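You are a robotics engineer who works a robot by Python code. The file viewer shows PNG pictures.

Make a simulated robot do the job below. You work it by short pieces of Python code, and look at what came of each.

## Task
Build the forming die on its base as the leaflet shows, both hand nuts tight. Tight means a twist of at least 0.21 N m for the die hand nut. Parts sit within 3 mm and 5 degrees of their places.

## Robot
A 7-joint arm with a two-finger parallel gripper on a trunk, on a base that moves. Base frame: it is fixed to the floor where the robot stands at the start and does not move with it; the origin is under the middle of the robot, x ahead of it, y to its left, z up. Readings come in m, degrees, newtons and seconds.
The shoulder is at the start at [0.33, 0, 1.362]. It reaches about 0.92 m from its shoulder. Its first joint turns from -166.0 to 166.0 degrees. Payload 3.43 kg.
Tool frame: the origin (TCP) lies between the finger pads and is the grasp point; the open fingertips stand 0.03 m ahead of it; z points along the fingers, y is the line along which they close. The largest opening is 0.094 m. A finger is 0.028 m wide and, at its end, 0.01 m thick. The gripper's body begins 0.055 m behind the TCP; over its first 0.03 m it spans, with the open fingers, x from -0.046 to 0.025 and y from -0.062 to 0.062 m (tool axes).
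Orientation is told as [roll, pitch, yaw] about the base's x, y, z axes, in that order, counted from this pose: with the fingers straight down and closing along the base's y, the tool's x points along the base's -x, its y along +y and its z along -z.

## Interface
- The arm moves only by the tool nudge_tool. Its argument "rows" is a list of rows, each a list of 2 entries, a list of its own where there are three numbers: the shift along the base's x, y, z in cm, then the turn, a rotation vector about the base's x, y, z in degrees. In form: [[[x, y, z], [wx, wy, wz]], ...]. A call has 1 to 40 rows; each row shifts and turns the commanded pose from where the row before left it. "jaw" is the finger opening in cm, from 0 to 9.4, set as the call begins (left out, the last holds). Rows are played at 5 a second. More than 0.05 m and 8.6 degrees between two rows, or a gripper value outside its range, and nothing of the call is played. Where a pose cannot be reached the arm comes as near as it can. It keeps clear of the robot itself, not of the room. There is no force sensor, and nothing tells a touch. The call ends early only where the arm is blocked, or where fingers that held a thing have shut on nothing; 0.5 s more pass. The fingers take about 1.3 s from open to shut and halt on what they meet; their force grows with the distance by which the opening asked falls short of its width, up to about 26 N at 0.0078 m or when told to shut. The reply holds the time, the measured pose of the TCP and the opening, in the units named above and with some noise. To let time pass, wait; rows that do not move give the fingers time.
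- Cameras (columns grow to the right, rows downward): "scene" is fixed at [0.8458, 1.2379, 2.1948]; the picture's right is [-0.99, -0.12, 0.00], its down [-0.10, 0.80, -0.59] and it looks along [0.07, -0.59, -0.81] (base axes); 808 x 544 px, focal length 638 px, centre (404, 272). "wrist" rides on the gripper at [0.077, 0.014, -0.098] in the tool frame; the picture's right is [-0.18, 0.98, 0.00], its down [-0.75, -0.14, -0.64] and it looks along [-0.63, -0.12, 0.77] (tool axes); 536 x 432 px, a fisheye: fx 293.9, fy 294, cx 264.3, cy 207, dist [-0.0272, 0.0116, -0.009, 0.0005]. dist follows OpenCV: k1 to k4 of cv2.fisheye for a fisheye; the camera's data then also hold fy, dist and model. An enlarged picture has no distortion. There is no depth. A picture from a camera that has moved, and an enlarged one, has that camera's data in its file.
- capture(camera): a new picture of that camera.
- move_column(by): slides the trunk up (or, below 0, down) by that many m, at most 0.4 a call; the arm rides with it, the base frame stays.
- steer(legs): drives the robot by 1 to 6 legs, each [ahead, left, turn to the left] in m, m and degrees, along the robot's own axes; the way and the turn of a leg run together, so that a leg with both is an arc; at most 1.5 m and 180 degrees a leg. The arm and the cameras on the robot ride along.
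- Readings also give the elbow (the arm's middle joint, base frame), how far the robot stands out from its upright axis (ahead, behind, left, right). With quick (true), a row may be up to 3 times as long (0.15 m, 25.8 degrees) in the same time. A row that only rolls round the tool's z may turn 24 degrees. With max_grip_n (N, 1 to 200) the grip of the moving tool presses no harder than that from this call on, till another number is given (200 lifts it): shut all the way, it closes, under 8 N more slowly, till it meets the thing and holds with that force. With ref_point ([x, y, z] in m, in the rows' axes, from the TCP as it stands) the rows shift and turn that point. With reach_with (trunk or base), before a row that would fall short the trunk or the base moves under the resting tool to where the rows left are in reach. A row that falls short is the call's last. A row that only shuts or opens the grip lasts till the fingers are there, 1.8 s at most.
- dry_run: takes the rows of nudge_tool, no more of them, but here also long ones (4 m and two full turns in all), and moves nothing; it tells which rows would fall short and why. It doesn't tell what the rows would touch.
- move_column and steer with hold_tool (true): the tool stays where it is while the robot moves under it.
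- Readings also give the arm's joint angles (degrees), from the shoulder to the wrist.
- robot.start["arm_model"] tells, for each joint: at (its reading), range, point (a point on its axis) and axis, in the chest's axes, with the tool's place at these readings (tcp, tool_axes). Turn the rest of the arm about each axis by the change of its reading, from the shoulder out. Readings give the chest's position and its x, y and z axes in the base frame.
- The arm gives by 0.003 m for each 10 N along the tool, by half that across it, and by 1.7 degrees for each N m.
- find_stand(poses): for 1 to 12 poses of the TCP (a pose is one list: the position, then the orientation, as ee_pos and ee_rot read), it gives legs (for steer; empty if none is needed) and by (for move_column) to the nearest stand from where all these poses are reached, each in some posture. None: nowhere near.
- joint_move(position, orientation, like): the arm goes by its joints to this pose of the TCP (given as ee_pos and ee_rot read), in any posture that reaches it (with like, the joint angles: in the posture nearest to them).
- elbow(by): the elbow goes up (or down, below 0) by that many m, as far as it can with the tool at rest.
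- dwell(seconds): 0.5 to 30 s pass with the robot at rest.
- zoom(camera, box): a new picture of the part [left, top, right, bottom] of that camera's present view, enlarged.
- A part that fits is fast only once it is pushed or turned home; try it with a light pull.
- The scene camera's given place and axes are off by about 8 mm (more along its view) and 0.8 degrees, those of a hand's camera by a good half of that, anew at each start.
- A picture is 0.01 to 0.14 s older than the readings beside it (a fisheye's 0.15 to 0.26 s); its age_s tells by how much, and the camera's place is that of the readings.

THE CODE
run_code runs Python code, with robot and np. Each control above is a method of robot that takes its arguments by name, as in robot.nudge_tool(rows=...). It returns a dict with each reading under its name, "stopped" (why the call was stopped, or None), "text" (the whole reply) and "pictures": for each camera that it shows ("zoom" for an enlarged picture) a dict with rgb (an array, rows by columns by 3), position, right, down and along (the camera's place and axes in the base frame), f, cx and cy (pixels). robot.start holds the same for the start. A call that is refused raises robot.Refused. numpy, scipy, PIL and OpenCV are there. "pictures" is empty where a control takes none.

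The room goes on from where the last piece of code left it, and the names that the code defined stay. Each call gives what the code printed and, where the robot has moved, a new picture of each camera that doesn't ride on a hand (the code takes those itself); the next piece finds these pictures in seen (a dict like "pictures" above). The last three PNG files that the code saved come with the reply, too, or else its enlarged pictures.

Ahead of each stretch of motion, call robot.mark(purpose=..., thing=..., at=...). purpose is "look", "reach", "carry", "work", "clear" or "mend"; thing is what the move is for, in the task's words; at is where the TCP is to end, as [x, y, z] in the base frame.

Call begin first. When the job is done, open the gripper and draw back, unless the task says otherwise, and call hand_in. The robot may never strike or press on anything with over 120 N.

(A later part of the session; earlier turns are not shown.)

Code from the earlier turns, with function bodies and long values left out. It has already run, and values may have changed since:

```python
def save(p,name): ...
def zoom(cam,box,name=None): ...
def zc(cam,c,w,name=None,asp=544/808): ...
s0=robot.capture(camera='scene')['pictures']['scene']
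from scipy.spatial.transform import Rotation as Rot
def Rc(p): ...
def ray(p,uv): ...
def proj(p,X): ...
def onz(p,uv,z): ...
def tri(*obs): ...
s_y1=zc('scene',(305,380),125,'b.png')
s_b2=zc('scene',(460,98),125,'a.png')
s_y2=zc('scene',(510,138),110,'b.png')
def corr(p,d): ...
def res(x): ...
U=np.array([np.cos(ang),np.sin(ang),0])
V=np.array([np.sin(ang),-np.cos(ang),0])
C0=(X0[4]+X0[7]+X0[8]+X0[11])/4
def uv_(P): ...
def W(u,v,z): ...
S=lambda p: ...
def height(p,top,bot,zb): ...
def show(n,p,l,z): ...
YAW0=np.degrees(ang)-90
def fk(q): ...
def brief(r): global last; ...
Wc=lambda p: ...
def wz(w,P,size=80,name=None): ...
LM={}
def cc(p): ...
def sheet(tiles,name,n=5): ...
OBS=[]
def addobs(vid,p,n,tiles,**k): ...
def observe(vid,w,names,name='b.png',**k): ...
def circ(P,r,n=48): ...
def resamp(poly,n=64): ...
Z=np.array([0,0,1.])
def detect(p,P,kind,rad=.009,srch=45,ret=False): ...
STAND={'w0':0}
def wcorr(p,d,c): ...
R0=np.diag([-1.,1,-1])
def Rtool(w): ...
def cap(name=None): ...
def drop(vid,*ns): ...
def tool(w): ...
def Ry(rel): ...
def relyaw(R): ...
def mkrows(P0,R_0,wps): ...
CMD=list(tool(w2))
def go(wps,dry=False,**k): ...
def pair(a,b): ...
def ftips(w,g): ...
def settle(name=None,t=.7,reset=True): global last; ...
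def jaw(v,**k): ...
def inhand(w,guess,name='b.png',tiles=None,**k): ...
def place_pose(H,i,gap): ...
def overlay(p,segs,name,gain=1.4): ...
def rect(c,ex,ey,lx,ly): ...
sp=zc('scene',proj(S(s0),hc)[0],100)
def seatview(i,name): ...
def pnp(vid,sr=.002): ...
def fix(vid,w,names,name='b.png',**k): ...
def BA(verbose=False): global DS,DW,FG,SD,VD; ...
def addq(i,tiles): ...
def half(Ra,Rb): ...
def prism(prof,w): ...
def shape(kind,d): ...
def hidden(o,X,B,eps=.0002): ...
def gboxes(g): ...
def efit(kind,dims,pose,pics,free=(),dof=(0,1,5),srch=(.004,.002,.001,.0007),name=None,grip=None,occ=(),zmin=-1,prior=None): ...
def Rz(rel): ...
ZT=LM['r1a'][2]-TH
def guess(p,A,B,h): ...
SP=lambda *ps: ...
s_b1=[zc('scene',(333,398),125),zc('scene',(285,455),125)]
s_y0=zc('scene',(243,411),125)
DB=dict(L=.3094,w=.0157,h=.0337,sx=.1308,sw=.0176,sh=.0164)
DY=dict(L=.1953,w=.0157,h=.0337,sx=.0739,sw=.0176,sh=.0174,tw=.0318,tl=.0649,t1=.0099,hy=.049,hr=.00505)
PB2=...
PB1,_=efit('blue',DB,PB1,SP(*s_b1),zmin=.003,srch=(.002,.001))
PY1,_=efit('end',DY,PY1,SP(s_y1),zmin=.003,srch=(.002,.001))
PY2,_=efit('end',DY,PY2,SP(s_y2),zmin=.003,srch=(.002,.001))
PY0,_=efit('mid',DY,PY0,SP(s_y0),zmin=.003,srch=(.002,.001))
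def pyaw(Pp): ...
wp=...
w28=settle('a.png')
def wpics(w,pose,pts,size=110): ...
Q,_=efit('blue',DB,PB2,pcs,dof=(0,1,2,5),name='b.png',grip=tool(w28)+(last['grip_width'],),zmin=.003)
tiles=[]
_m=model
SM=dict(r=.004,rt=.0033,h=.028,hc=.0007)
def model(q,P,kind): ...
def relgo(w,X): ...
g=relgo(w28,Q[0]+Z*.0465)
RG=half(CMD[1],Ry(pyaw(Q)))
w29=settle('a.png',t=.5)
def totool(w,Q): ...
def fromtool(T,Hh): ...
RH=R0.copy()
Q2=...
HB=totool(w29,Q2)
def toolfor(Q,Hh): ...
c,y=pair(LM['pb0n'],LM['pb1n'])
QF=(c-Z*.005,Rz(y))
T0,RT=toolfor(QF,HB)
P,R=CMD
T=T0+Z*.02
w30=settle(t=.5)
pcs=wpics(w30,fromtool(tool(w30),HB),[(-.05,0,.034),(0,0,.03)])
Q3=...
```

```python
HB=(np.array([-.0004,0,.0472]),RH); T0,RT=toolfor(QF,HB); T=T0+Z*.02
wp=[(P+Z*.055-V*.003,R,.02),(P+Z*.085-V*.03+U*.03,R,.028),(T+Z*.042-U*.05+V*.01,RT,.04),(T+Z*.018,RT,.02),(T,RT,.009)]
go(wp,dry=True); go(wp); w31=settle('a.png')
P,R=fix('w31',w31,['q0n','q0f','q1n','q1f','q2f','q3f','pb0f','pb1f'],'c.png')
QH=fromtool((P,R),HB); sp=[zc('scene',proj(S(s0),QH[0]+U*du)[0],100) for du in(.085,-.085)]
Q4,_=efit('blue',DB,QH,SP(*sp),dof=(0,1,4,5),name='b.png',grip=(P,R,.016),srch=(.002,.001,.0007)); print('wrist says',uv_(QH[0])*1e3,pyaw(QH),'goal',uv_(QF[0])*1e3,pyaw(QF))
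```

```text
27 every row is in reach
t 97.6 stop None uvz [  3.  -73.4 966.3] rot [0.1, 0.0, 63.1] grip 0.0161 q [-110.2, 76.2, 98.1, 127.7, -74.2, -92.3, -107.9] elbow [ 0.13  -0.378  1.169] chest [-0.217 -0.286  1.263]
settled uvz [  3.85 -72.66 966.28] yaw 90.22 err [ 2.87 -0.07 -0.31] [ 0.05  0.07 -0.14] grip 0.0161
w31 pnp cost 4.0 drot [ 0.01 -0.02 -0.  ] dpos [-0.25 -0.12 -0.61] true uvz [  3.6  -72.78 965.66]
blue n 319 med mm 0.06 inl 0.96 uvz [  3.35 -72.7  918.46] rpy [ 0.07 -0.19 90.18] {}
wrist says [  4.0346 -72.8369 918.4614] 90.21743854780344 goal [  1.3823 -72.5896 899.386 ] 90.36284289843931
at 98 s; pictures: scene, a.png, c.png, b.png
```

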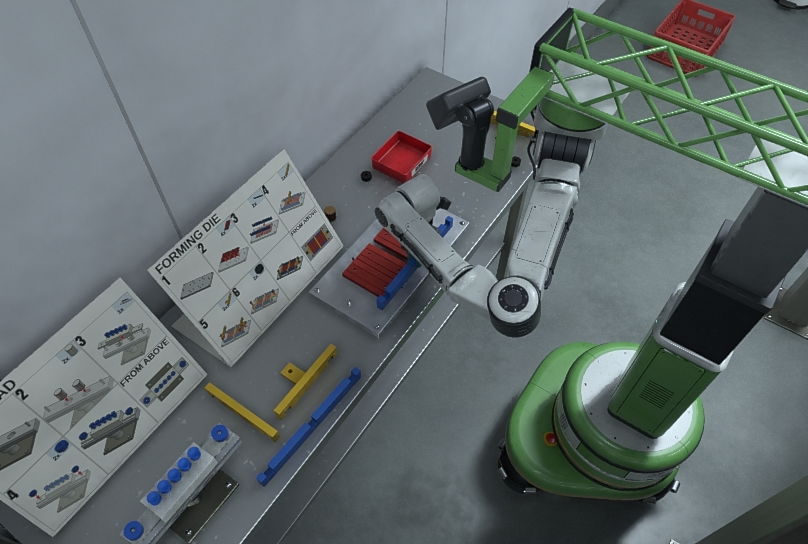

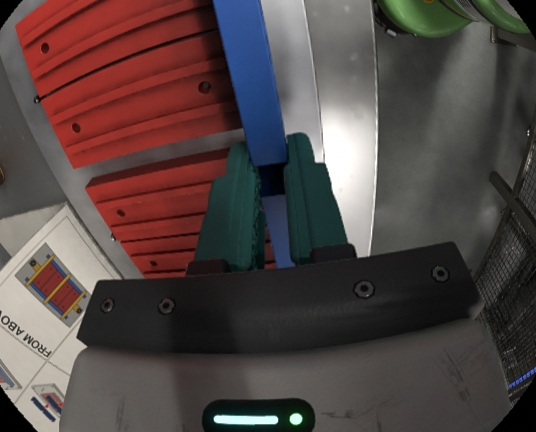

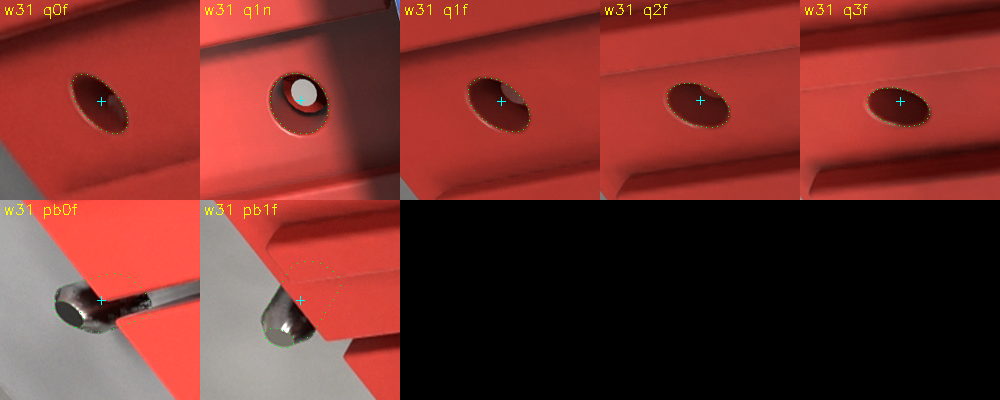

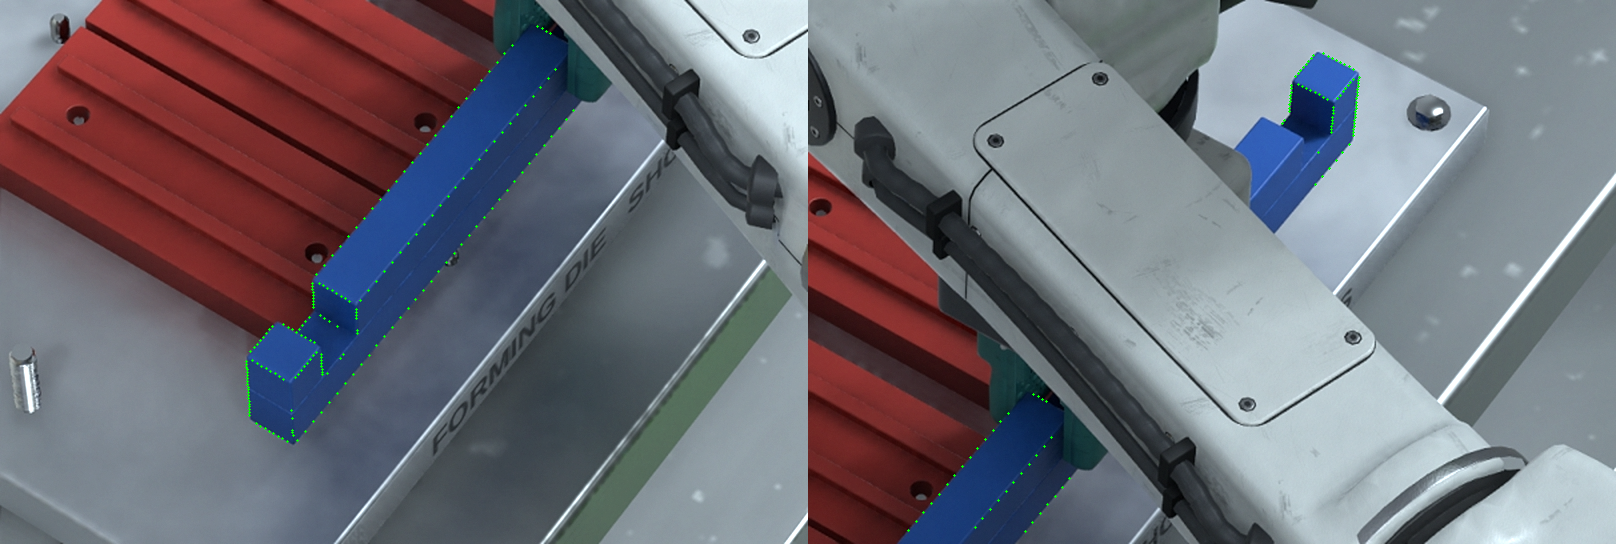

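```python
HB=(np.array([.0,0,.0472]),RH); T0,RT=toolfor(QF,HB); RT=half(CMD[1],RT)
go([(T0+Z*.016,RT,.002),(T0+Z*.0115,RT,.003)]); w32=settle()
LQ=['q0f','q1n','q1f','q2f','q3f','pb0f','pb1f']
P,R=fix('w32',w32,LQ,'c.png')
def scenefit(kind,D,QH,goal,grip=None,name='b.png',off=.085,dof=(0,1,4,5),**k):
    sp=[zc('scene',proj(S(s0),QH[0]+QH[1][:,0]*du)[0],100) for du in(off,-off)]
    Q4,_=efit(kind,D,QH,SP(*sp),dof=dof,name=name,grip=grip,srch=(.002,.001,.0007),**k); print('start',(uv_(QH[0])*1e3).round(2),round(pyaw(QH),2),'goal',(uv_(goal[0])*1e3).round(2),round(pyaw(goal),2)); return Q4
Q4=scenefit('blue',DB,fromtool((P,R),HB),QF,(P,R,.016))
```

```text
t 99.3 stop None uvz [  0.9 -74.6 958.4] rot [0.1, -0.1, 63.1] grip 0.0161 q [-110.2, 75.5, 99.1, 127.8, -73.0, -91.9, -108.2] elbow [ 0.128 -0.376  1.164] chest [-0.218 -0.286  1.263]
settled uvz [  0.6  -73.99 958.26] yaw 90.14 err [-0.78 -1.4   0.18] [ 0.19  0.07 -0.14] grip 0.0161
w32 pnp cost 4.7 drot [-0.   -0.04  0.04] dpos [0.2  0.98 0.4 ] true uvz [  0.8  -73.01 958.66]
blue n 321 med mm 0.09 inl 0.97 uvz [  0.76 -73.28 911.46] rpy [ 0.22 -0.24 90.2 ] {}
start [  0.84 -73.19 911.46] 90.19 goal [  1.38 -72.59 899.39] 90.36
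at 100 s; pictures: scene, c.png, b.png
```

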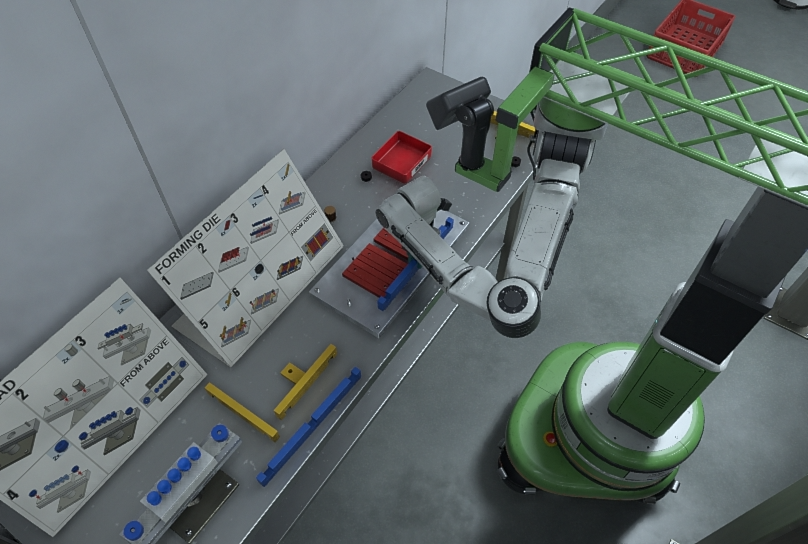

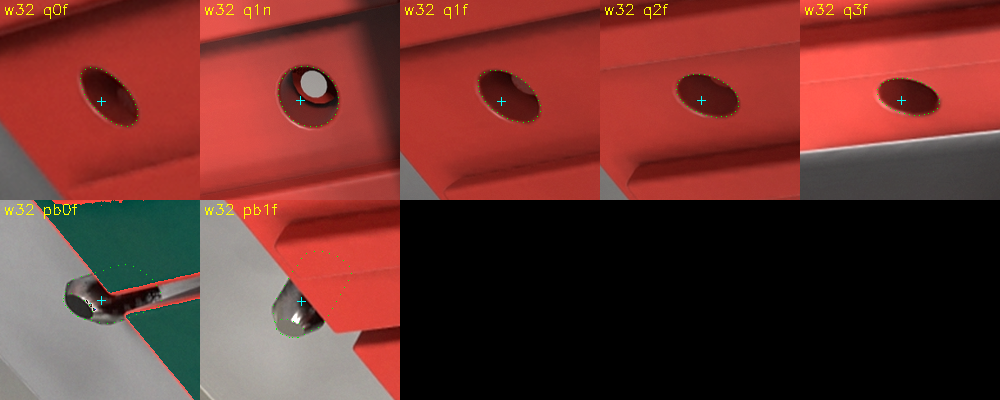

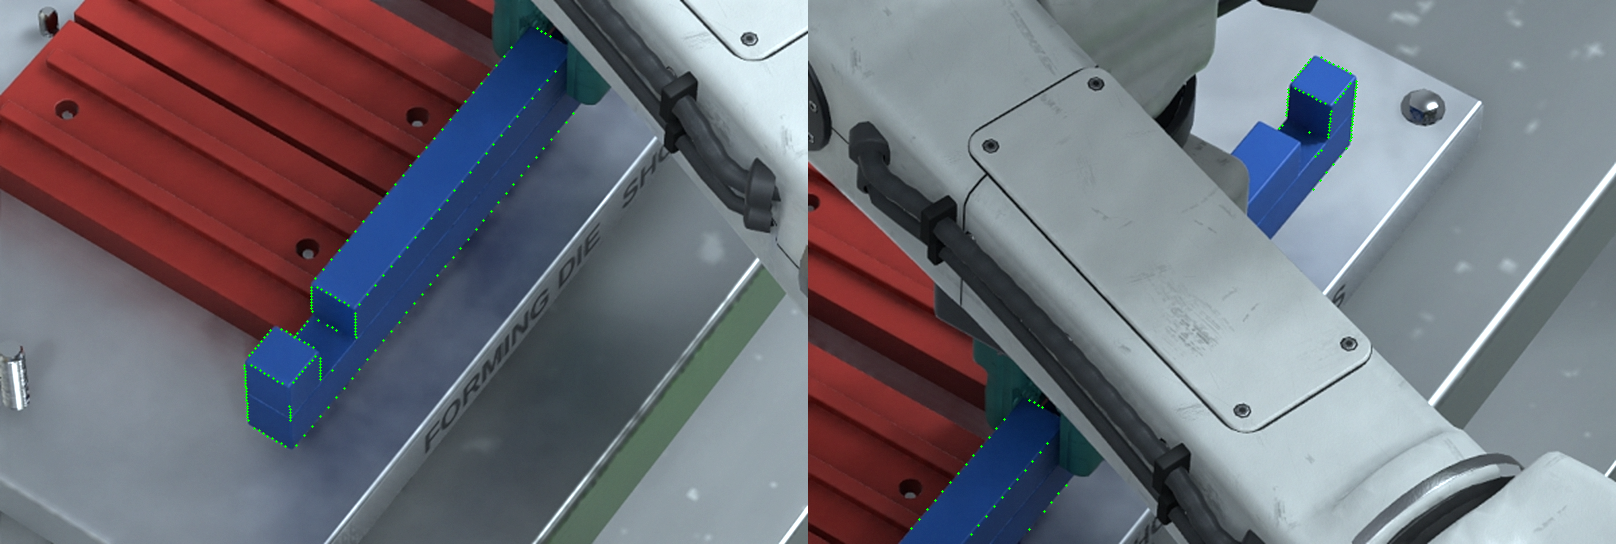

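```python
RT=half(CMD[1],toolfor(QF,HB)[1]); T1=T0-U*.0002
go([(T1+Z*.010,RT,.003),(T1-Z*.0012,RT,.0025)]); w33=settle('a.png')
observe('w33',w33,LQ,'c.png'); P,R=pnp('w33',.0005)
Q4=scenefit('blue',DB,fromtool((P,R),HB),QF,(P,R,.016))
```

```text
t 101.6 stop None uvz [  1.2 -74.1 947.1] rot [-0.1, 0.3, 63.2] grip 0.0161 q [-110.7, 74.5, 100.5, 127.1, -71.5, -91.0, -107.4] elbow [ 0.129 -0.381  1.156] chest [-0.218 -0.286  1.263]
settled uvz [  0.43 -73.6  946.81] yaw 90.29 err [-0.76 -1.01  1.42] [-0.23 -0.19  0.02] grip 0.0161
w33 pnp cost 169.1 drot [ 0.02 -0.03  0.02] dpos [ 0.84  0.53 -0.15] true uvz [  1.26 -73.06 946.66]
blue n 320 med mm 0.07 inl 0.97 uvz [  1.12 -72.84 899.46] rpy [-0.1  -0.04 90.27] {}
start [  1.11 -72.98 899.46] 90.32 goal [  1.38 -72.59 899.39] 90.36
at 102 s; pictures: scene, a.png, c.png, b.png
```

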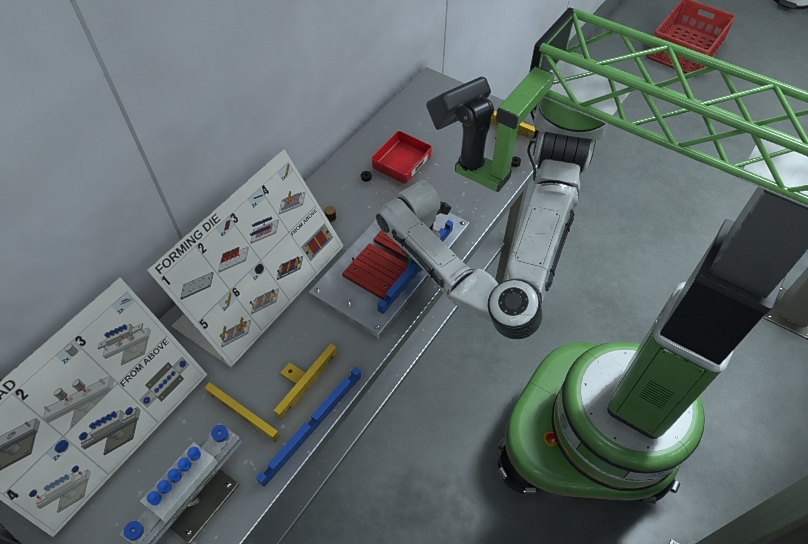

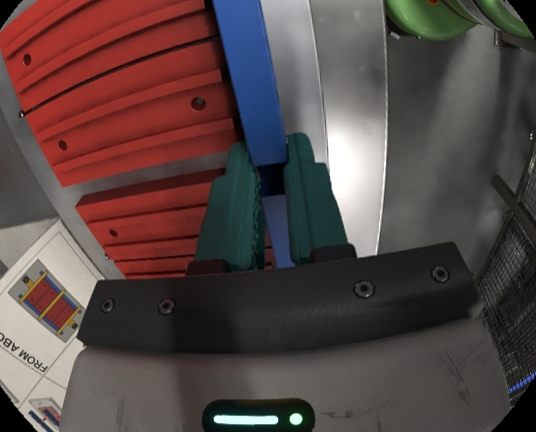

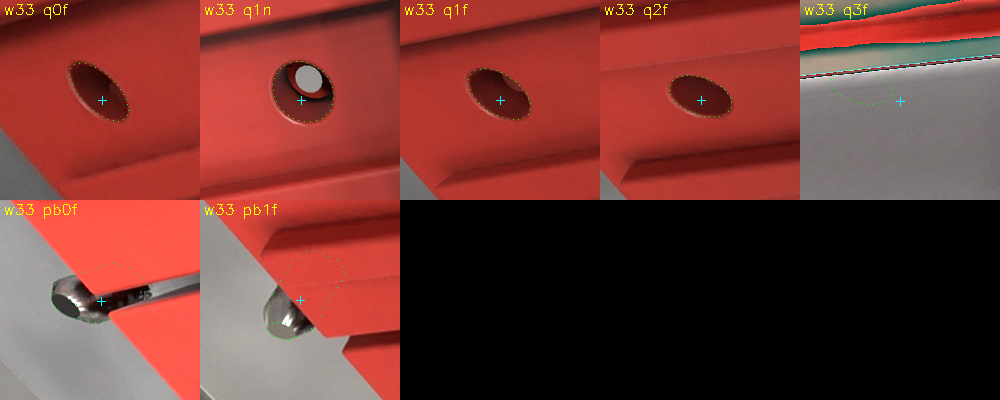

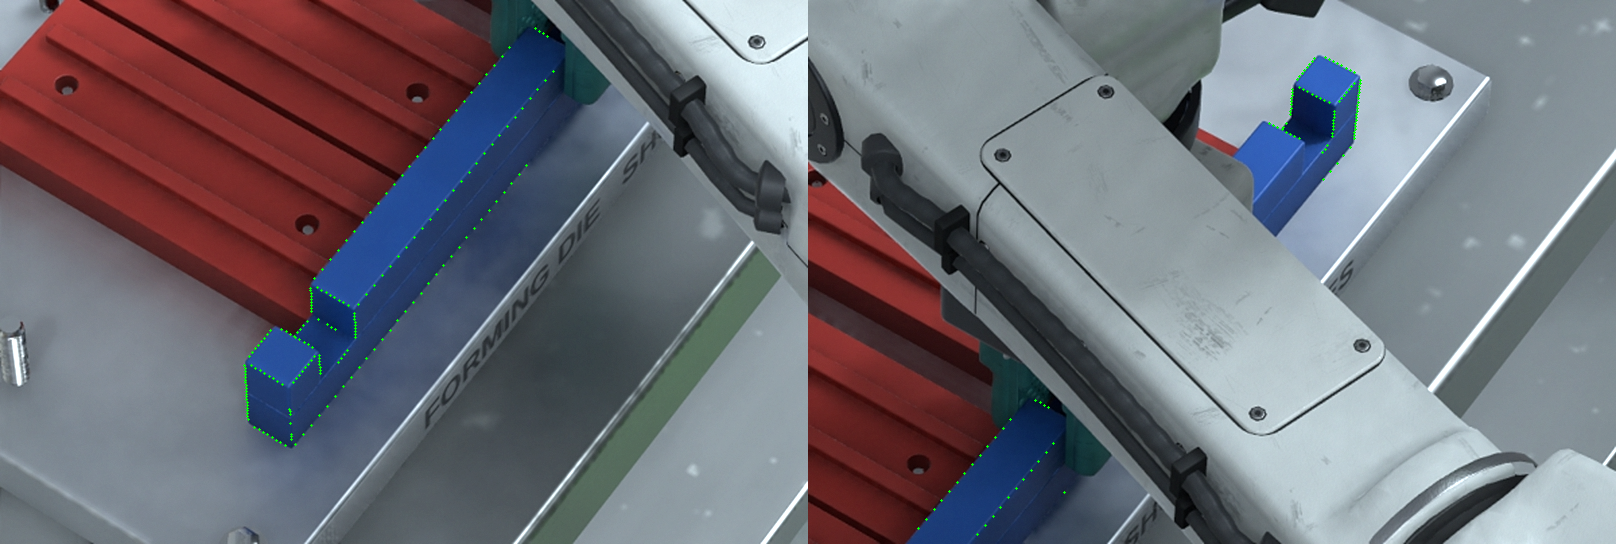

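```python
drop('w33','q3f'); QFr=Q4
robot.mark(purpose='clear',thing='first blue rail',at=(CMD[0]+Z*.055).tolist()); jaw(3.4)
go([(CMD[0]+Z*.022,CMD[1],.011),(CMD[0]+Z*.055,CMD[1],.02)])
g=PB1[0]+Z*.0465; y=pyaw(PB1)
robot.mark(purpose='reach',thing='second blue rail',at=g.tolist())
STAND.update({o[0]:STAND.get(o[0],2) for o in OBS if o[0]!='s'}); CURST=3
r=brief(robot.steer(legs=[[-.03,.195,0]])); w34=settle(reset=True); assert not r['stopped']
wp=[(g+Z*.06-U*.03,Ry(y),.04),(g+Z*.035,Ry(y),.02)]
go(wp); w35=settle('a.png')
def wfit(kind,D,Qs,w,pts,dof=(0,1,5),name='b.png',**k):
    Q,_=efit(kind,D,Qs,wpics(w,Qs,pts),dof=dof,name=name,grip=tool(w)+(last['grip_width'],),**k); print('part - tool',((uv_(Q[0])-uv_(tool(w)[0]))*1e3).round(2)); return Q
Q=wfit('blue',DB,PB1,w35,[(-.05,0,.034),(0,0,.03),(.07,0,.03)],zmin=.02,srch=(.003,.001,.0005))
QFr=scenefit('blue',DB,QF,QF,name='c.png',dof=(0,1,5))
```

```text
t 102.9 stop None uvz [  1.7 -74.2 944.9] rot [-0.1, 0.3, 63.3] grip 0.0339 q [-110.7, 74.4, 100.6, 126.9, -71.3, -91.0, -107.3] elbow [ 0.125 -0.381  1.156] chest [-0.218 -0.286  1.263]
t 104.3 stop None uvz [   2.1  -73.6 1001.4] rot [-0.1, 0.3, 63.2] grip 0.0339 q [-109.4, 78.6, 93.4, 129.2, -79.1, -94.4, -109.4] elbow [ 0.137 -0.377  1.186] chest [-0.218 -0.286  1.263]
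t 106.0 stop stopped in leg 1: the robot was blocked (the scanner: something stands in the base's way); the commanded pose is now the measured one uvz [   2.4  -73.6 1001. ] rot [-0.1, 0.3, 63.2] grip 0.0339 q [-109.4, 78.5, 93.4, 129.1, -79.1, -94.4, -109.4] elbow [ 0.137 -0.377  1.186] chest [-0.218 -0.286  1.263]
settled uvz [   1.04  -72.6  1001.26] yaw 90.31 err [-0.15 -0.01  0.88] [-0.23 -0.08  0.03] grip 0.0339
Traceback (most recent call last):
  File "code53", line 8, in <module>
    r=brief(robot.steer(legs=[[-.03,.195,0]])); w34=settle(reset=True); assert not r['stopped']
                                                                               ^^^^^^^^^^^^^^^^
AssertionError
at 107 s; pictures: scene
```

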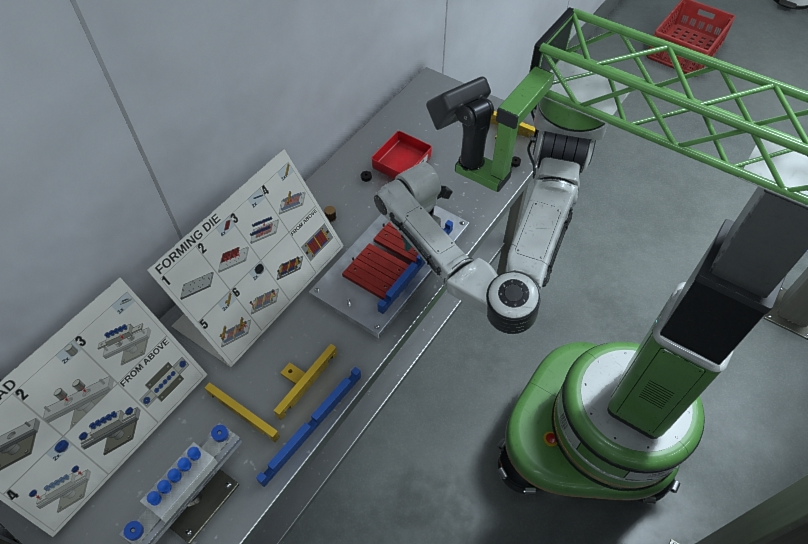

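```python
print(r['text'])
p=zc('scene',(560,420),420); save(np.clip(p['rgb']*1.7,0,255).astype(np.uint8),'a.png')
save(w34,'b.png')
for q in [(672,540),(808,480),(690,544),(499,288)]: print(q,[uv_(onz(S(s0),q,z)).round(3).tolist() for z in (0,.45,.9)])
print(robot.find_stand(poses=[list(PB1[0]+Z*.046)+[0,0,YAW0+87],list(PY0[0]+Z*.046)+[0,0,YAW0],list(PY2[0]+Z*.046)+[0,0,YAW0]])['text'])
```

```text
t: 106.0
ee_pos: [0.931, 0.3194, 1.001]
ee_rot: [-0.1, 0.3, 63.2]
grip_width: 0.0339
joint angles: [-109.4, 78.5, 93.4, 129.1, -79.1, -94.4, -109.4]
elbow: [0.7217, 0.5767, 1.1865]
trunk travel left (down, up): [-0.458, 0.152]
robot x, y, heading: [0.3426, 0.3659, -26.5]
stands out: [0.608, 0.45, 0.428, 0.336]
chest position: [0.6417, 0.22, 1.2632]
chest axes: [[0.8947, -0.4467, -0.0001], [0.4467, 0.8947, -0.0001], [0.0002, 0.0001, 1.0]]
stopped in leg 1: the robot was blocked (the scanner: something stands in the base's way); the commanded pose is now the measured one
Traceback (most recent call last):
  File "code54", line 3, in <module>
    p=zc('scene',(560,420),420); save(np.clip(p['rgb']*1.7,0,255).astype(np.uint8),'a.png')
  File "code2", line 6, in zc
    return zoom(cam,[c[0]-w/2,c[1]-w*asp/2,c[0]+w/2,c[1]+w*asp/2],name)
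  File "code2", line 2, in zoom
    p=robot.zoom(camera=cam,box=[int(round(b)) for b in box])['pictures']['zoom']
      ~~~~~~~~~~^^^^^^^^^^^^^^^^^^^^^^^^^^^^^^^^^^^^^^^^^^^^^
Refused: 561 is not a number from 0 to 544
at 107 s; pictures: none, as the robot has not moved
```

```python
p=zc('scene',(580,400),420); save(np.clip(p['rgb']*1.7,0,255).astype(np.uint8),'a.png')
save(w34,'b.png')
for q in [(672,540),(808,480),(690,544),(499,288)]: print(q,[uv_(onz(S(s0),q,z)).round(3).tolist() for z in (0,.45,.9)])
p=zoom('wrist',[330,0,536,260]); save(np.clip(p['rgb']*1.5,0,255).astype(np.uint8),'c.png')
print(uv_([.3426,.3659,0]))
print(robot.find_stand(poses=[list(PB1[0]+Z*.046)+[0,0,YAW0+87],list(PY0[0]+Z*.046)+[0,0,YAW0],list(PY2[0]+Z*.046)+[0,0,YAW0]])['text'])
```

```text
(672, 540) [[-0.119, -1.011, 0.0], [0.065, -0.92, 0.45], [0.249, -0.83, 0.9]]
(808, 480) [[-0.571, -1.321, 0.0], [-0.294, -1.166, 0.45], [-0.017, -1.012, 0.9]]
(690, 544) [[-0.141, -1.063, 0.0], [0.048, -0.962, 0.45], [0.236, -0.86, 0.9]]
(499, 288) [[-0.654, -0.059, 0.0], [-0.36, -0.164, 0.45], [-0.066, -0.269, 0.9]]
[-0.2235 -0.6188  0.    ]
legs: [[0.225, 0.15, 0.0]]
by: -0.1
at 107 s; pictures: scene, a.png, b.png, c.png
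```

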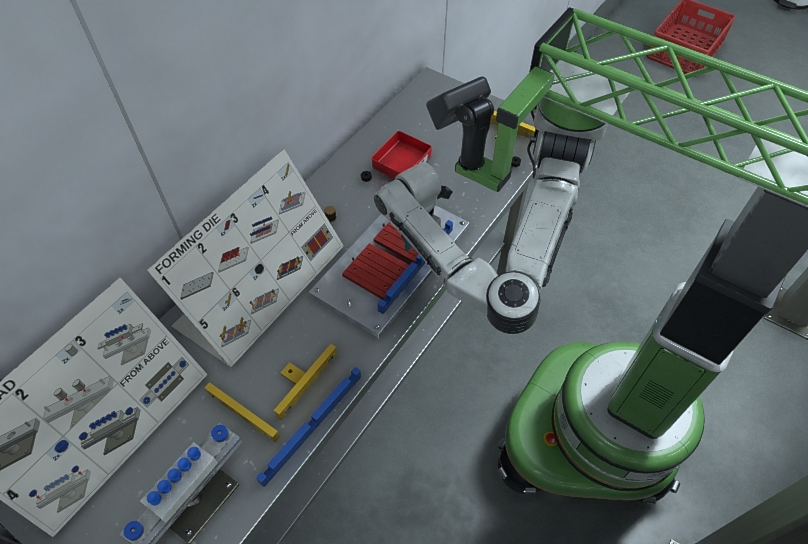

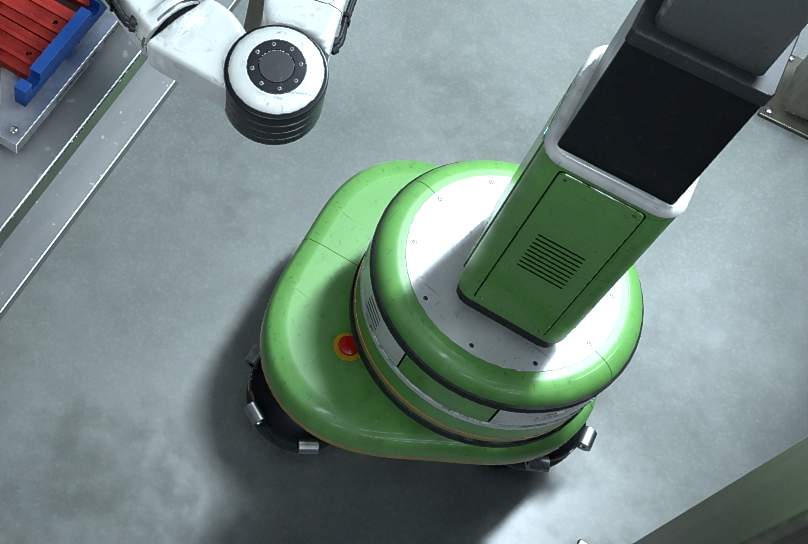

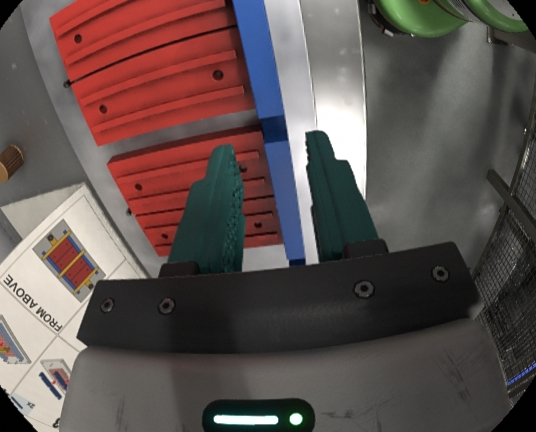

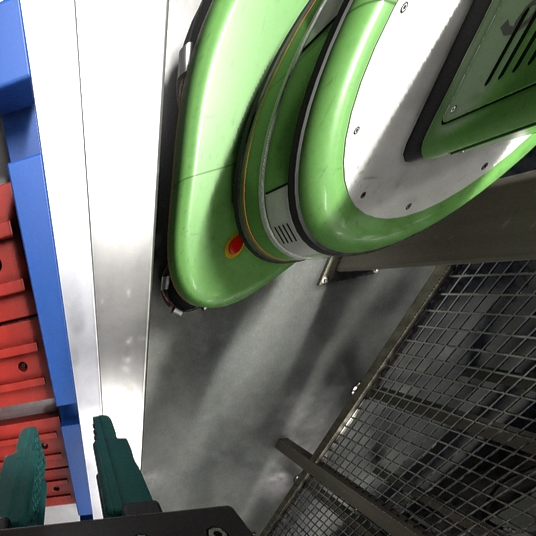

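```python
pw=p
print('foot',[uv_(onz(Wc(pw),q,0.01))[:2].round(3).tolist() for q in [(319,285),(376,273),(331,258),(338,271)]])
print('far post',uv_(onz(Wc(pw),(280,443),0))[:2], 'fence',uv_(onz(Wc(pw),(355,388),0))[:2])
for q in [(338,271),(440,266),(536,259),(536,171),(480,178)]:
    o,d=ray(Wc(pw),q); print(q,[uv_(o+d*((vv-(o-C0)@V)/(d@V))).round(3).tolist() for vv in(-1.04,-1.13)])
p=zoom('scene',[660,220,808,400]); save(np.clip(p['rgb']*1.7,0,255).astype(np.uint8),'a.png')
print('other foot',[uv_(onz(S(s0),q,0.01))[:2].round(3).tolist() for q in [(764,317),(790,330),(780,290)]])
print('wheels',[uv_(onz(S(s0),q,0.1))[:2].round(3).tolist() for q in [(497,445),(497,470),(532,494),(679,483),(650,503)]])
print('shelf edge',[[uv_(onz(S(s0),q,z))[:2].round(3).tolist() for q in [(460,302),(372,422)]] for z in (.2,.3)])
```

```text
foot [[0.082, -1.011], [0.081, -1.193], [0.009, -1.012], [0.051, -1.056]]
far post [ 0.8077 -1.1835] fence [ 0.5319 -1.397 ]
(338, 271) [[0.049, -1.04, 0.028], [0.061, -1.13, -0.072]]
(440, 266) [[0.052, -1.04, 0.307], [0.064, -1.13, 0.232]]
(536, 259) [[0.05, -1.04, 0.456], [0.061, -1.13, 0.396]]
(536, 171) [[-0.086, -1.04, 0.358], [-0.087, -1.13, 0.289]]
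(480, 178) [[-0.097, -1.04, 0.272], [-0.1, -1.13, 0.195]]
other foot [[-1.13, -0.998], [-1.129, -1.1], [-1.298, -1.013]]
wheels [[-0.031, -0.395], [0.042, -0.437], [0.045, -0.568], [-0.259, -0.944], [-0.145, -0.891]]
shelf edge [[[-0.386, -0.018], [0.174, -0.028]], [[-0.328, -0.046], [0.204, -0.056]]]
at 107 s; pictures: a.png
```

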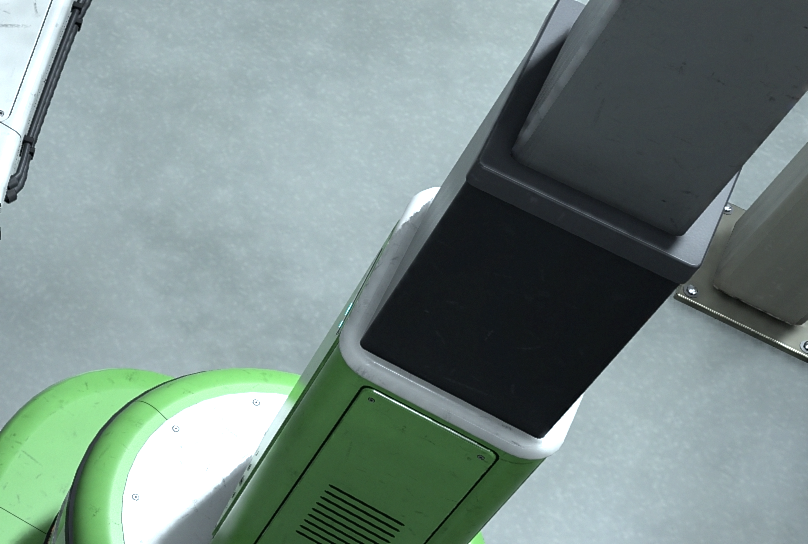

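```python
th=np.radians(35); M=np.array([[np.sin(th),-(1-np.cos(th))],[1-np.cos(th),np.sin(th)]])/th; al=np.linalg.solve(M,[.06,0.0]); print(al)
r=brief(robot.steer(legs=[[float(al[0]),float(al[1]),35.0]])); w34=settle(reset=True); assert not r['stopped']
wp=[(g+Z*.055-U*.015-V*.01,Ry(y),.04),(g+Z*.035,Ry(y),.02)]
go(wp,dry=True); go(wp); w35=settle('a.png')
def wfit(kind,D,Qs,w,pts,dof=(0,1,5),name='b.png',**k):
    Q,_=efit(kind,D,Qs,wpics(w,Qs,pts),dof=dof,name=name,grip=tool(w)+(last['grip_width'],),**k); print('part - tool',((uv_(Q[0])-uv_(tool(w)[0]))*1e3).round(2)); return Q
Q=wfit('blue',DB,PB1,w35,[(-.05,0,.034),(0,0,.03),(.07,0,.03)],zmin=.02,srch=(.003,.001,.0005))
QFr=scenefit('blue',DB,QF,QF,name='c.png',dof=(0,1,5))
```

```text
[ 0.0581 -0.0183]
t 108.7 stop None uvz [ 273.2 -239.1 1001.6] rot [-0.1, 0.2, 98.3] grip 0.0339 q [-109.4, 78.5, 93.4, 129.1, -79.1, -94.4, -109.4] elbow [ 0.208 -0.561  1.187] chest [-0.029 -0.287  1.263]
settled uvz [ 270.57 -238.6  1000.42] yaw 125.27 err [ 269.53 -166.     -0.84] [ 0.06 -0.04 34.96] grip 0.0339
8 every row is in reach
t 111.2 stop None uvz [ 463.2 -115.7  960.9] rot [-0.1, 0.1, 60.5] grip 0.0339 q [-79.9, 78.4, 91.3, 83.1, -78.9, -87.4, -55.6] elbow [ 0.315 -0.408  1.187] chest [-0.029 -0.287  1.262]
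settled uvz [ 463.22 -114.47  961.5 ] yaw 87.53 err [1.63 1.09 0.76] [-0.03 -0.08  0.05] grip 0.0339
blue n 94 med mm 0.13 inl 0.84 uvz [ 463.11 -115.77  879.24] rpy [ 0.    0.   87.71] {}
part - tool [ -0.11  -1.3  -82.26]
blue n 403 med mm 0.07 inl 0.95 uvz [  0.97 -72.81 899.39] rpy [ 0.    0.   90.26] {}
start [  1.38 -72.59 899.39] 90.36 goal [  1.38 -72.59 899.39] 90.36
at 112 s; pictures: scene, a.png, b.png, c.png
```

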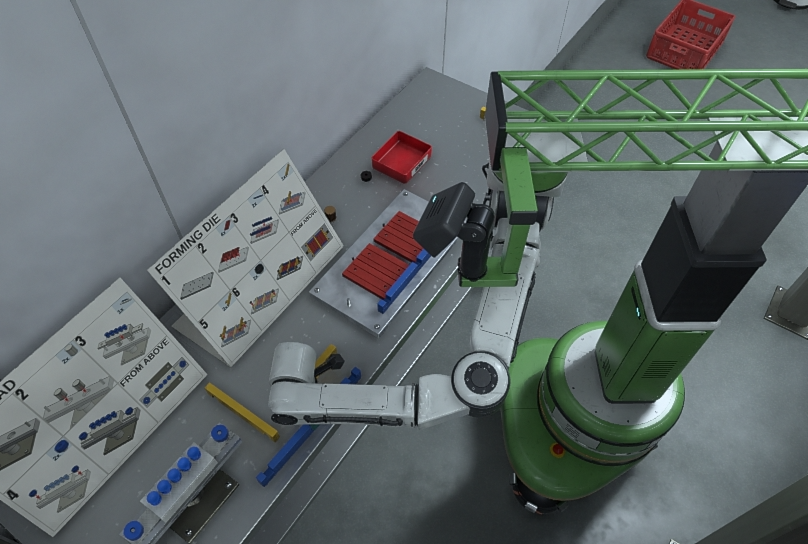

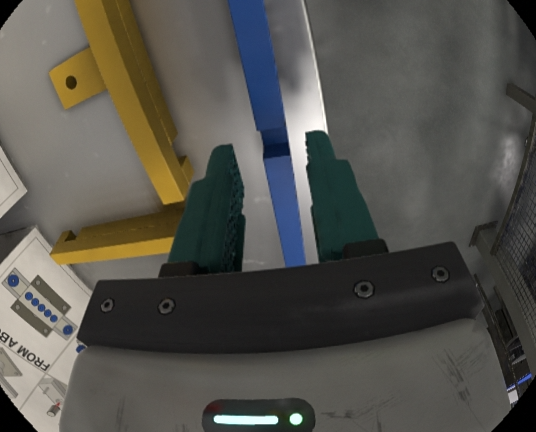

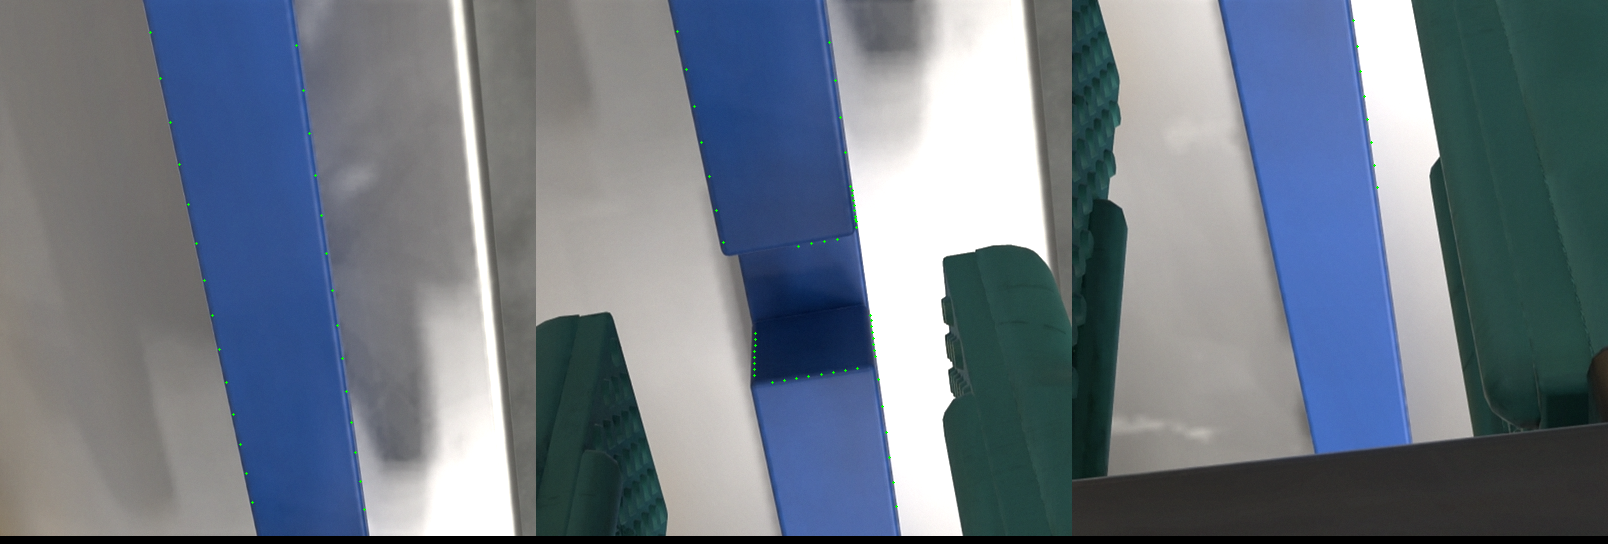

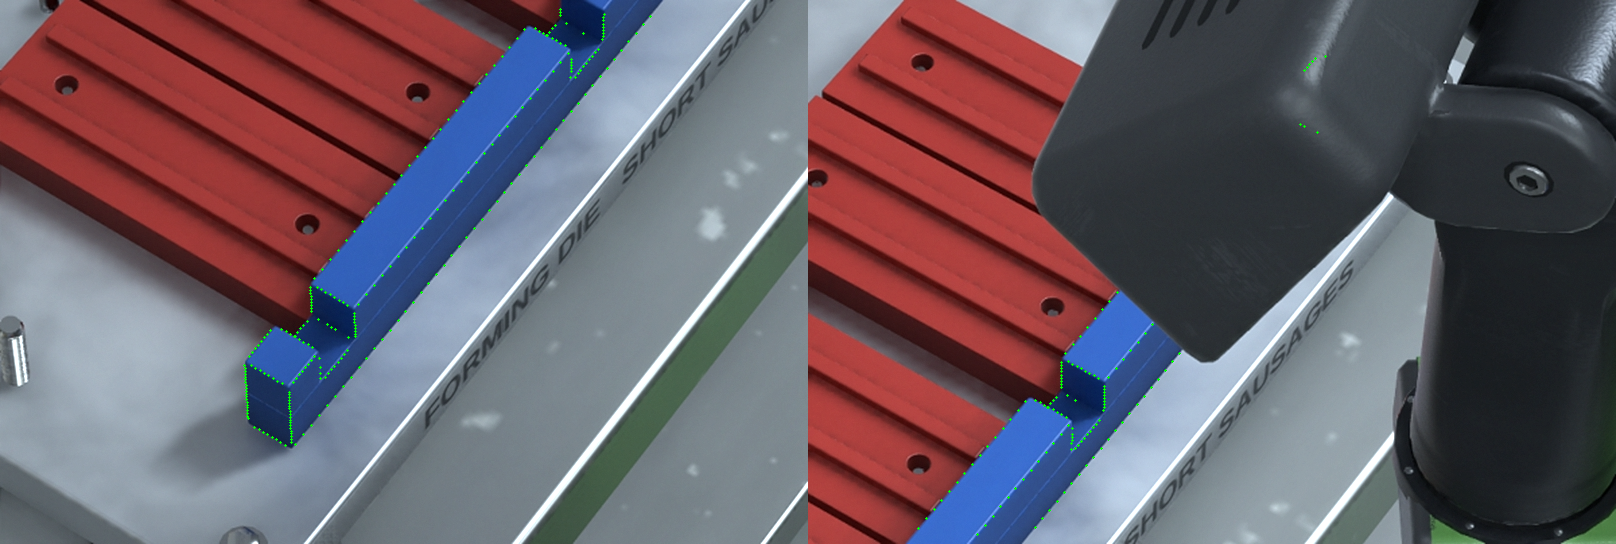

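```python
g=relgo(w35,Q[0]+Z*.0465+V*.0003); CMD[1]=tool(w35)[1]; RG=half(CMD[1],Ry(87.5))
go([(g+Z*.02,RG,.015),(g,RG,.01)]); jaw(0); w36=settle(t=.5); assert abs(last['grip_width']-.016)<.001
HB=(np.array([0,0,.0467]),RH); print(tool(w36)[0][2]-ZT)
Q2=wfit('blue',DB,fromtool(tool(w36),HB),w36,[(-.05,0,.034),(0,0,.03)],dof=(0,),zmin=.02,srch=(.002,.001,.0005)); HB=totool(w36,Q2); print(HB[0]*1e3)
c,y=pair(LM['pb0f'],LM['pb1f']); QB=(c-Z*.005,Rz(y)); T0,RT=toolfor(QB,HB)
robot.mark(purpose='carry',thing='second blue rail',at=T0.tolist())
P,R=CMD; T=T0+Z*.02
wp=[(P+Z*.015,R,.008),(P+Z*.06-U*.02,R,.022),(P+Z*.088-U*.08,R,.03),(T+Z*.046+U*.035-V*.018,RT,.04),(T+Z*.02,RT,.02),(T,RT,.009)]
go(wp,dry=True); go(wp); w37=settle('a.png')
LQ=['q0n','q1n','q1f','q2n','q3n']
P,R=fix('w37',w37,LQ,'c.png')
Q4=scenefit('blue',DB,fromtool((P,R),HB),QB,(P,R,.016))
```

```text
t 113.2 stop None uvz [ 463.4 -114.9  924.6] rot [-0.1, 0.1, 60.5] grip 0.0339 q [-79.7, 76.2, 93.8, 81.3, -77.0, -84.2, -54.8] elbow [ 0.312 -0.408  1.17 ] chest [-0.029 -0.288  1.264]
t 114.2 stop None uvz [ 462.8 -115.   924.5] rot [0.0, 0.2, 60.5] grip 0.0157 q [-79.7, 76.2, 93.9, 81.4, -77.0, -84.3, -54.9] elbow [ 0.312 -0.407  1.17 ] chest [-0.029 -0.288  1.264]
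settled uvz [ 463.77 -114.84  925.55] yaw 87.47 err [2.3  1.73 0.57] [ 0.03  0.01 -0.04] grip 0.0157
0.04631228302603463
blue n 38 med mm 0.13 inl 0.97 uvz [ 463.78 -114.85  878.85] rpy [ 0.02  0.04 87.47] {}
part - tool [  0.    -0.01 -46.7 ]
[-0.032 -0.    46.7  ]
24 every row is in reach
t 119.9 stop None uvz [  3.5  76.1 965.7] rot [0.2, 0.1, 63.5] grip 0.0157 q [-30.4, 72.6, 92.7, 117.2, -73.3, -95.7, -141.4] elbow [ 0.276 -0.109  1.151] chest [-0.03  -0.288  1.264]
settled uvz [  2.73  75.41 964.82] yaw 90.45 err [ 0.44  0.15 -1.26] [0.14 0.04 0.11] grip 0.0157
w37 pnp cost 2.4 drot [ 0.   -0.01  0.  ] dpos [1.32 0.68 0.89] true uvz [  4.04  76.09 965.71]
blue n 194 med mm 0.09 inl 0.93 uvz [  2.06  76.77 919.01] rpy [ 0.15 -0.01 90.28] {}
start [  4.1   75.97 919.01] 90.46 goal [  2.32  75.25 899.37] 90.35
at 121 s; pictures: scene, a.png, c.png, b.png
```

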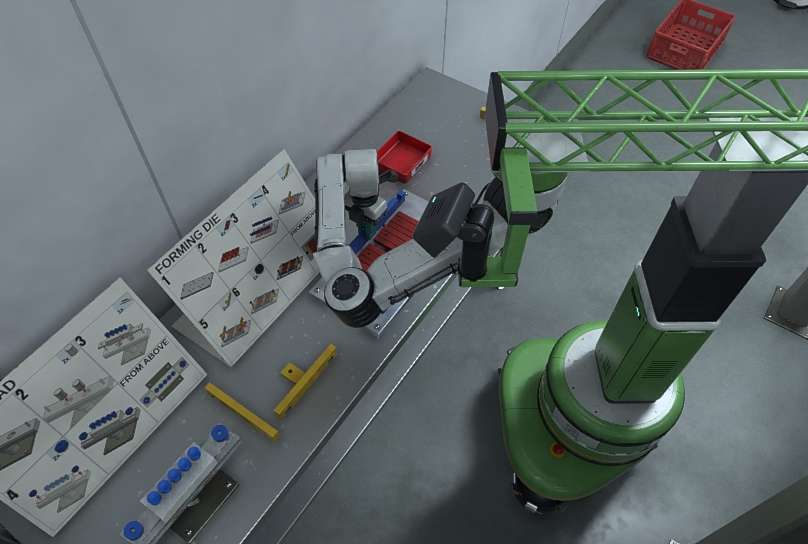

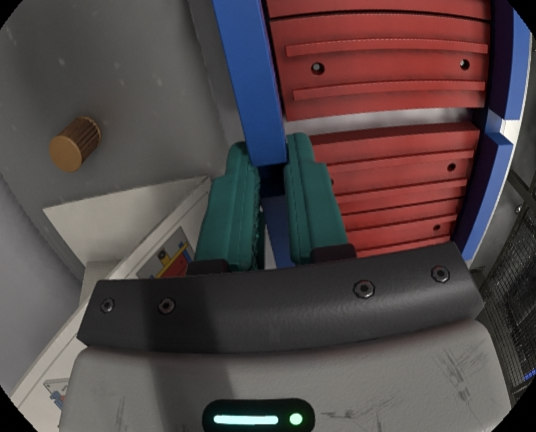

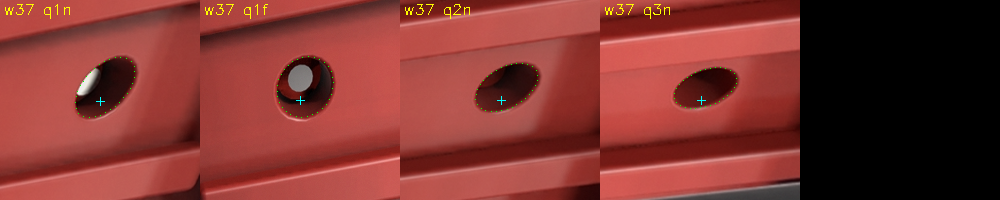

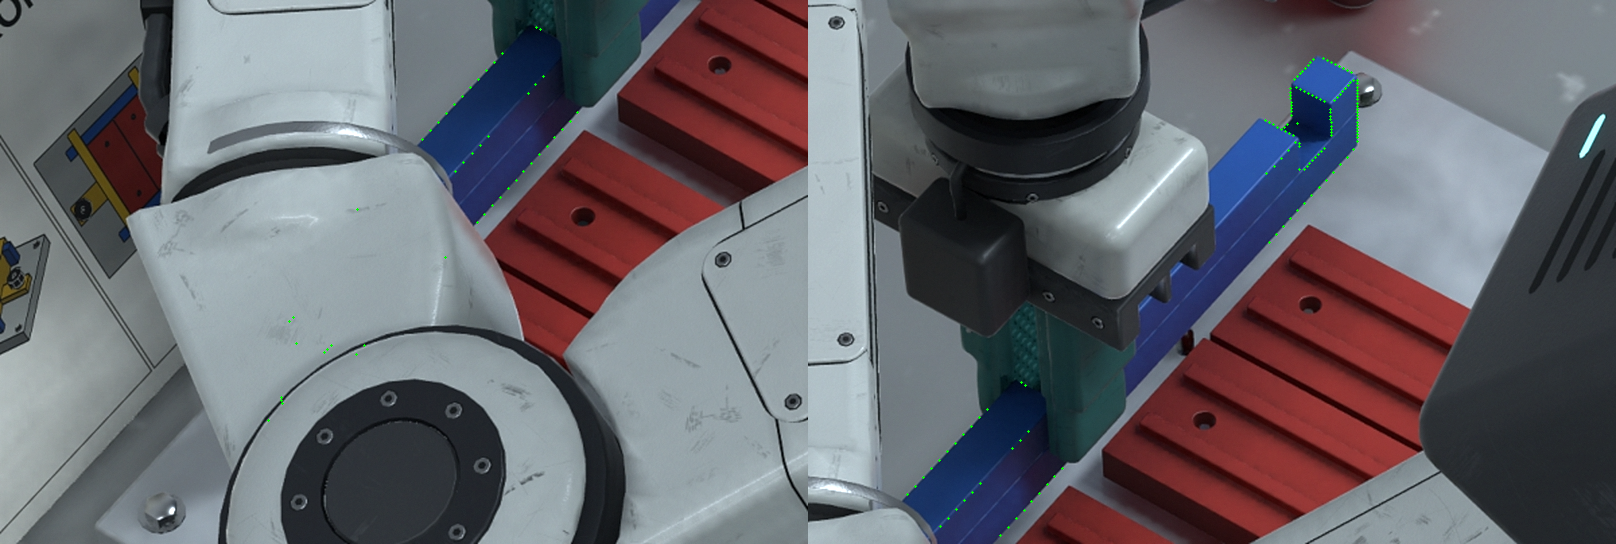

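```python
def truecam(p,w,T):
    P0,R_=tool(w); return wcorr(Wc(p),np.r_[Rot.from_matrix(T[1]@R_.T).as_rotvec(),T[0]-P0],P0)
def jointfit(kind,D,w,T,Hh,goal,pts=((-.05,0,.034),(0,0,.03)),off=.085,dof=(0,1,2,4,5),name='b.png',grip=.016,**k):
    QH=fromtool(T,Hh); wp_=[(p,truecam(p,w,T)) for p,_ in wpics(w,fromtool(tool(w),Hh),pts)]
    sp=[zc('scene',proj(S(s0),QH[0]+QH[1][:,0]*du)[0],100) for du in(off,-off)]
    Q4,_=efit(kind,D,QH,SP(*sp)+wp_[::-1],dof=dof,name=name,grip=(T[0],T[1],grip),srch=(.0015,.0008,.0004,.0004),prior=np.array([.002,.00002,.002,.01,.01,.0005]),**k)
    H_=(T[1].T@(Q4[0]-T[0]),T[1].T@Q4[1]); print('goal-part',((uv_(goal[0])-uv_(Q4[0]))*1e3).round(2),round(pyaw(goal)-pyaw(Q4),2),'in hand',(H_[0]*1e3).round(2),Rot.from_matrix(H_[1]@Hh[1].T).as_rotvec(degrees=True).round(2)); return H_
HB2=jointfit('blue',DB,w37,(P,R),(np.array([.001,0,.0452]),RH),QB)
HB2=jointfit('blue',DB,w37,(P,R),HB,QB)
```

```text
blue n 268 med mm 0.09 inl 0.95 uvz [  3.22  75.87 920.75] rpy [ 0.15 -0.16 90.37] {}
goal-part [ -0.89  -0.62 -21.37] -0.02 in hand [ 0.85  0.11 44.96] [-0.   -0.13  0.09]
blue n 260 med mm 0.09 inl 0.96 uvz [  3.19  75.93 920.66] rpy [ 0.15 -0.09 90.31] {}
goal-part [ -0.87  -0.67 -21.28] 0.04 in hand [ 0.87  0.05 45.05] [ 0.   -0.06  0.14]
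at 121 s; pictures: none, as the robot has not moved
```

```python
HB=(HB2[0],RH); T0,RT=toolfor(QB,HB); RT=half(CMD[1],RT)
go([(T0+Z*.016+(U+V)*.0002,RT,.003),(T0+Z*.0115+(U+V)*.0002,RT,.003)]); w38=settle()
P,R=fix('w38',w38,LQ,'c.png'); H_=jointfit('blue',DB,w38,(P,R),HB,QB); d=QB[0]-fromtool((P,R),H_)[0]
assert np.linalg.norm(d[:2])<.0012
T1=P+d*[.7,.7,1]
go([(T1+Z*.010,CMD[1],.003),(T1-Z*.0012,CMD[1],.0025)]); w39=settle('a.png')
observe('w39',w39,LQ,'c.png'); P,R=pnp('w39',.0005); H_=jointfit('blue',DB,w39,(P,R),HB,QB,name='d.png')
```

```text
t 121.7 stop None uvz [  2.1  73.9 955.9] rot [0.1, 0.1, 63.5] grip 0.0157 q [-30.6, 71.7, 93.7, 117.1, -72.2, -95.2, -141.2] elbow [ 0.276 -0.111  1.142] chest [-0.029 -0.288  1.264]
settled uvz [  2.66  75.26 957.22] yaw 90.33 err [-0.74 -0.24  1.29] [ 0.07  0.03 -0.07] grip 0.0157
w38 pnp cost 5.1 drot [-0.   -0.01  0.05] dpos [ 0.3  -0.23 -0.92] true uvz [  2.96  75.03 956.3 ]
blue n 276 med mm 0.07 inl 0.97 uvz [  2.31  74.76 911.51] rpy [ 0.14 -0.16 90.37] {}
goal-part [  0.02   0.5  -12.13] -0.02 in hand [ 0.68  0.17 44.79] [-0.   -0.13  0.  ]
t 123.7 stop None uvz [  2.4  75.  944.7] rot [0.1, 0.1, 63.2] grip 0.0157 q [-30.7, 71.4, 95.2, 116.4, -71.2, -93.7, -140.8] elbow [ 0.273 -0.111  1.144] chest [-0.03  -0.288  1.264]
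settled uvz [  2.89  75.49 944.55] yaw 90.41 err [-0.08  0.11  1.58] [-0.17 -0.08  0.04] grip 0.0157
w39 pnp cost 122.7 drot [-0.    0.02 -0.06] dpos [-0.05  0.43  0.95] true uvz [  2.84  75.92 945.5 ]
blue n 234 med mm 0.09 inl 0.94 uvz [  2.13  75.54 899.55] rpy [-0.03  0.03 90.37] {}
goal-part [ 0.2  -0.29 -0.18] -0.02 in hand [ 0.69  0.41 45.95] [ 0.    0.   -0.02]
at 124 s; pictures: scene, a.png, c.png
```

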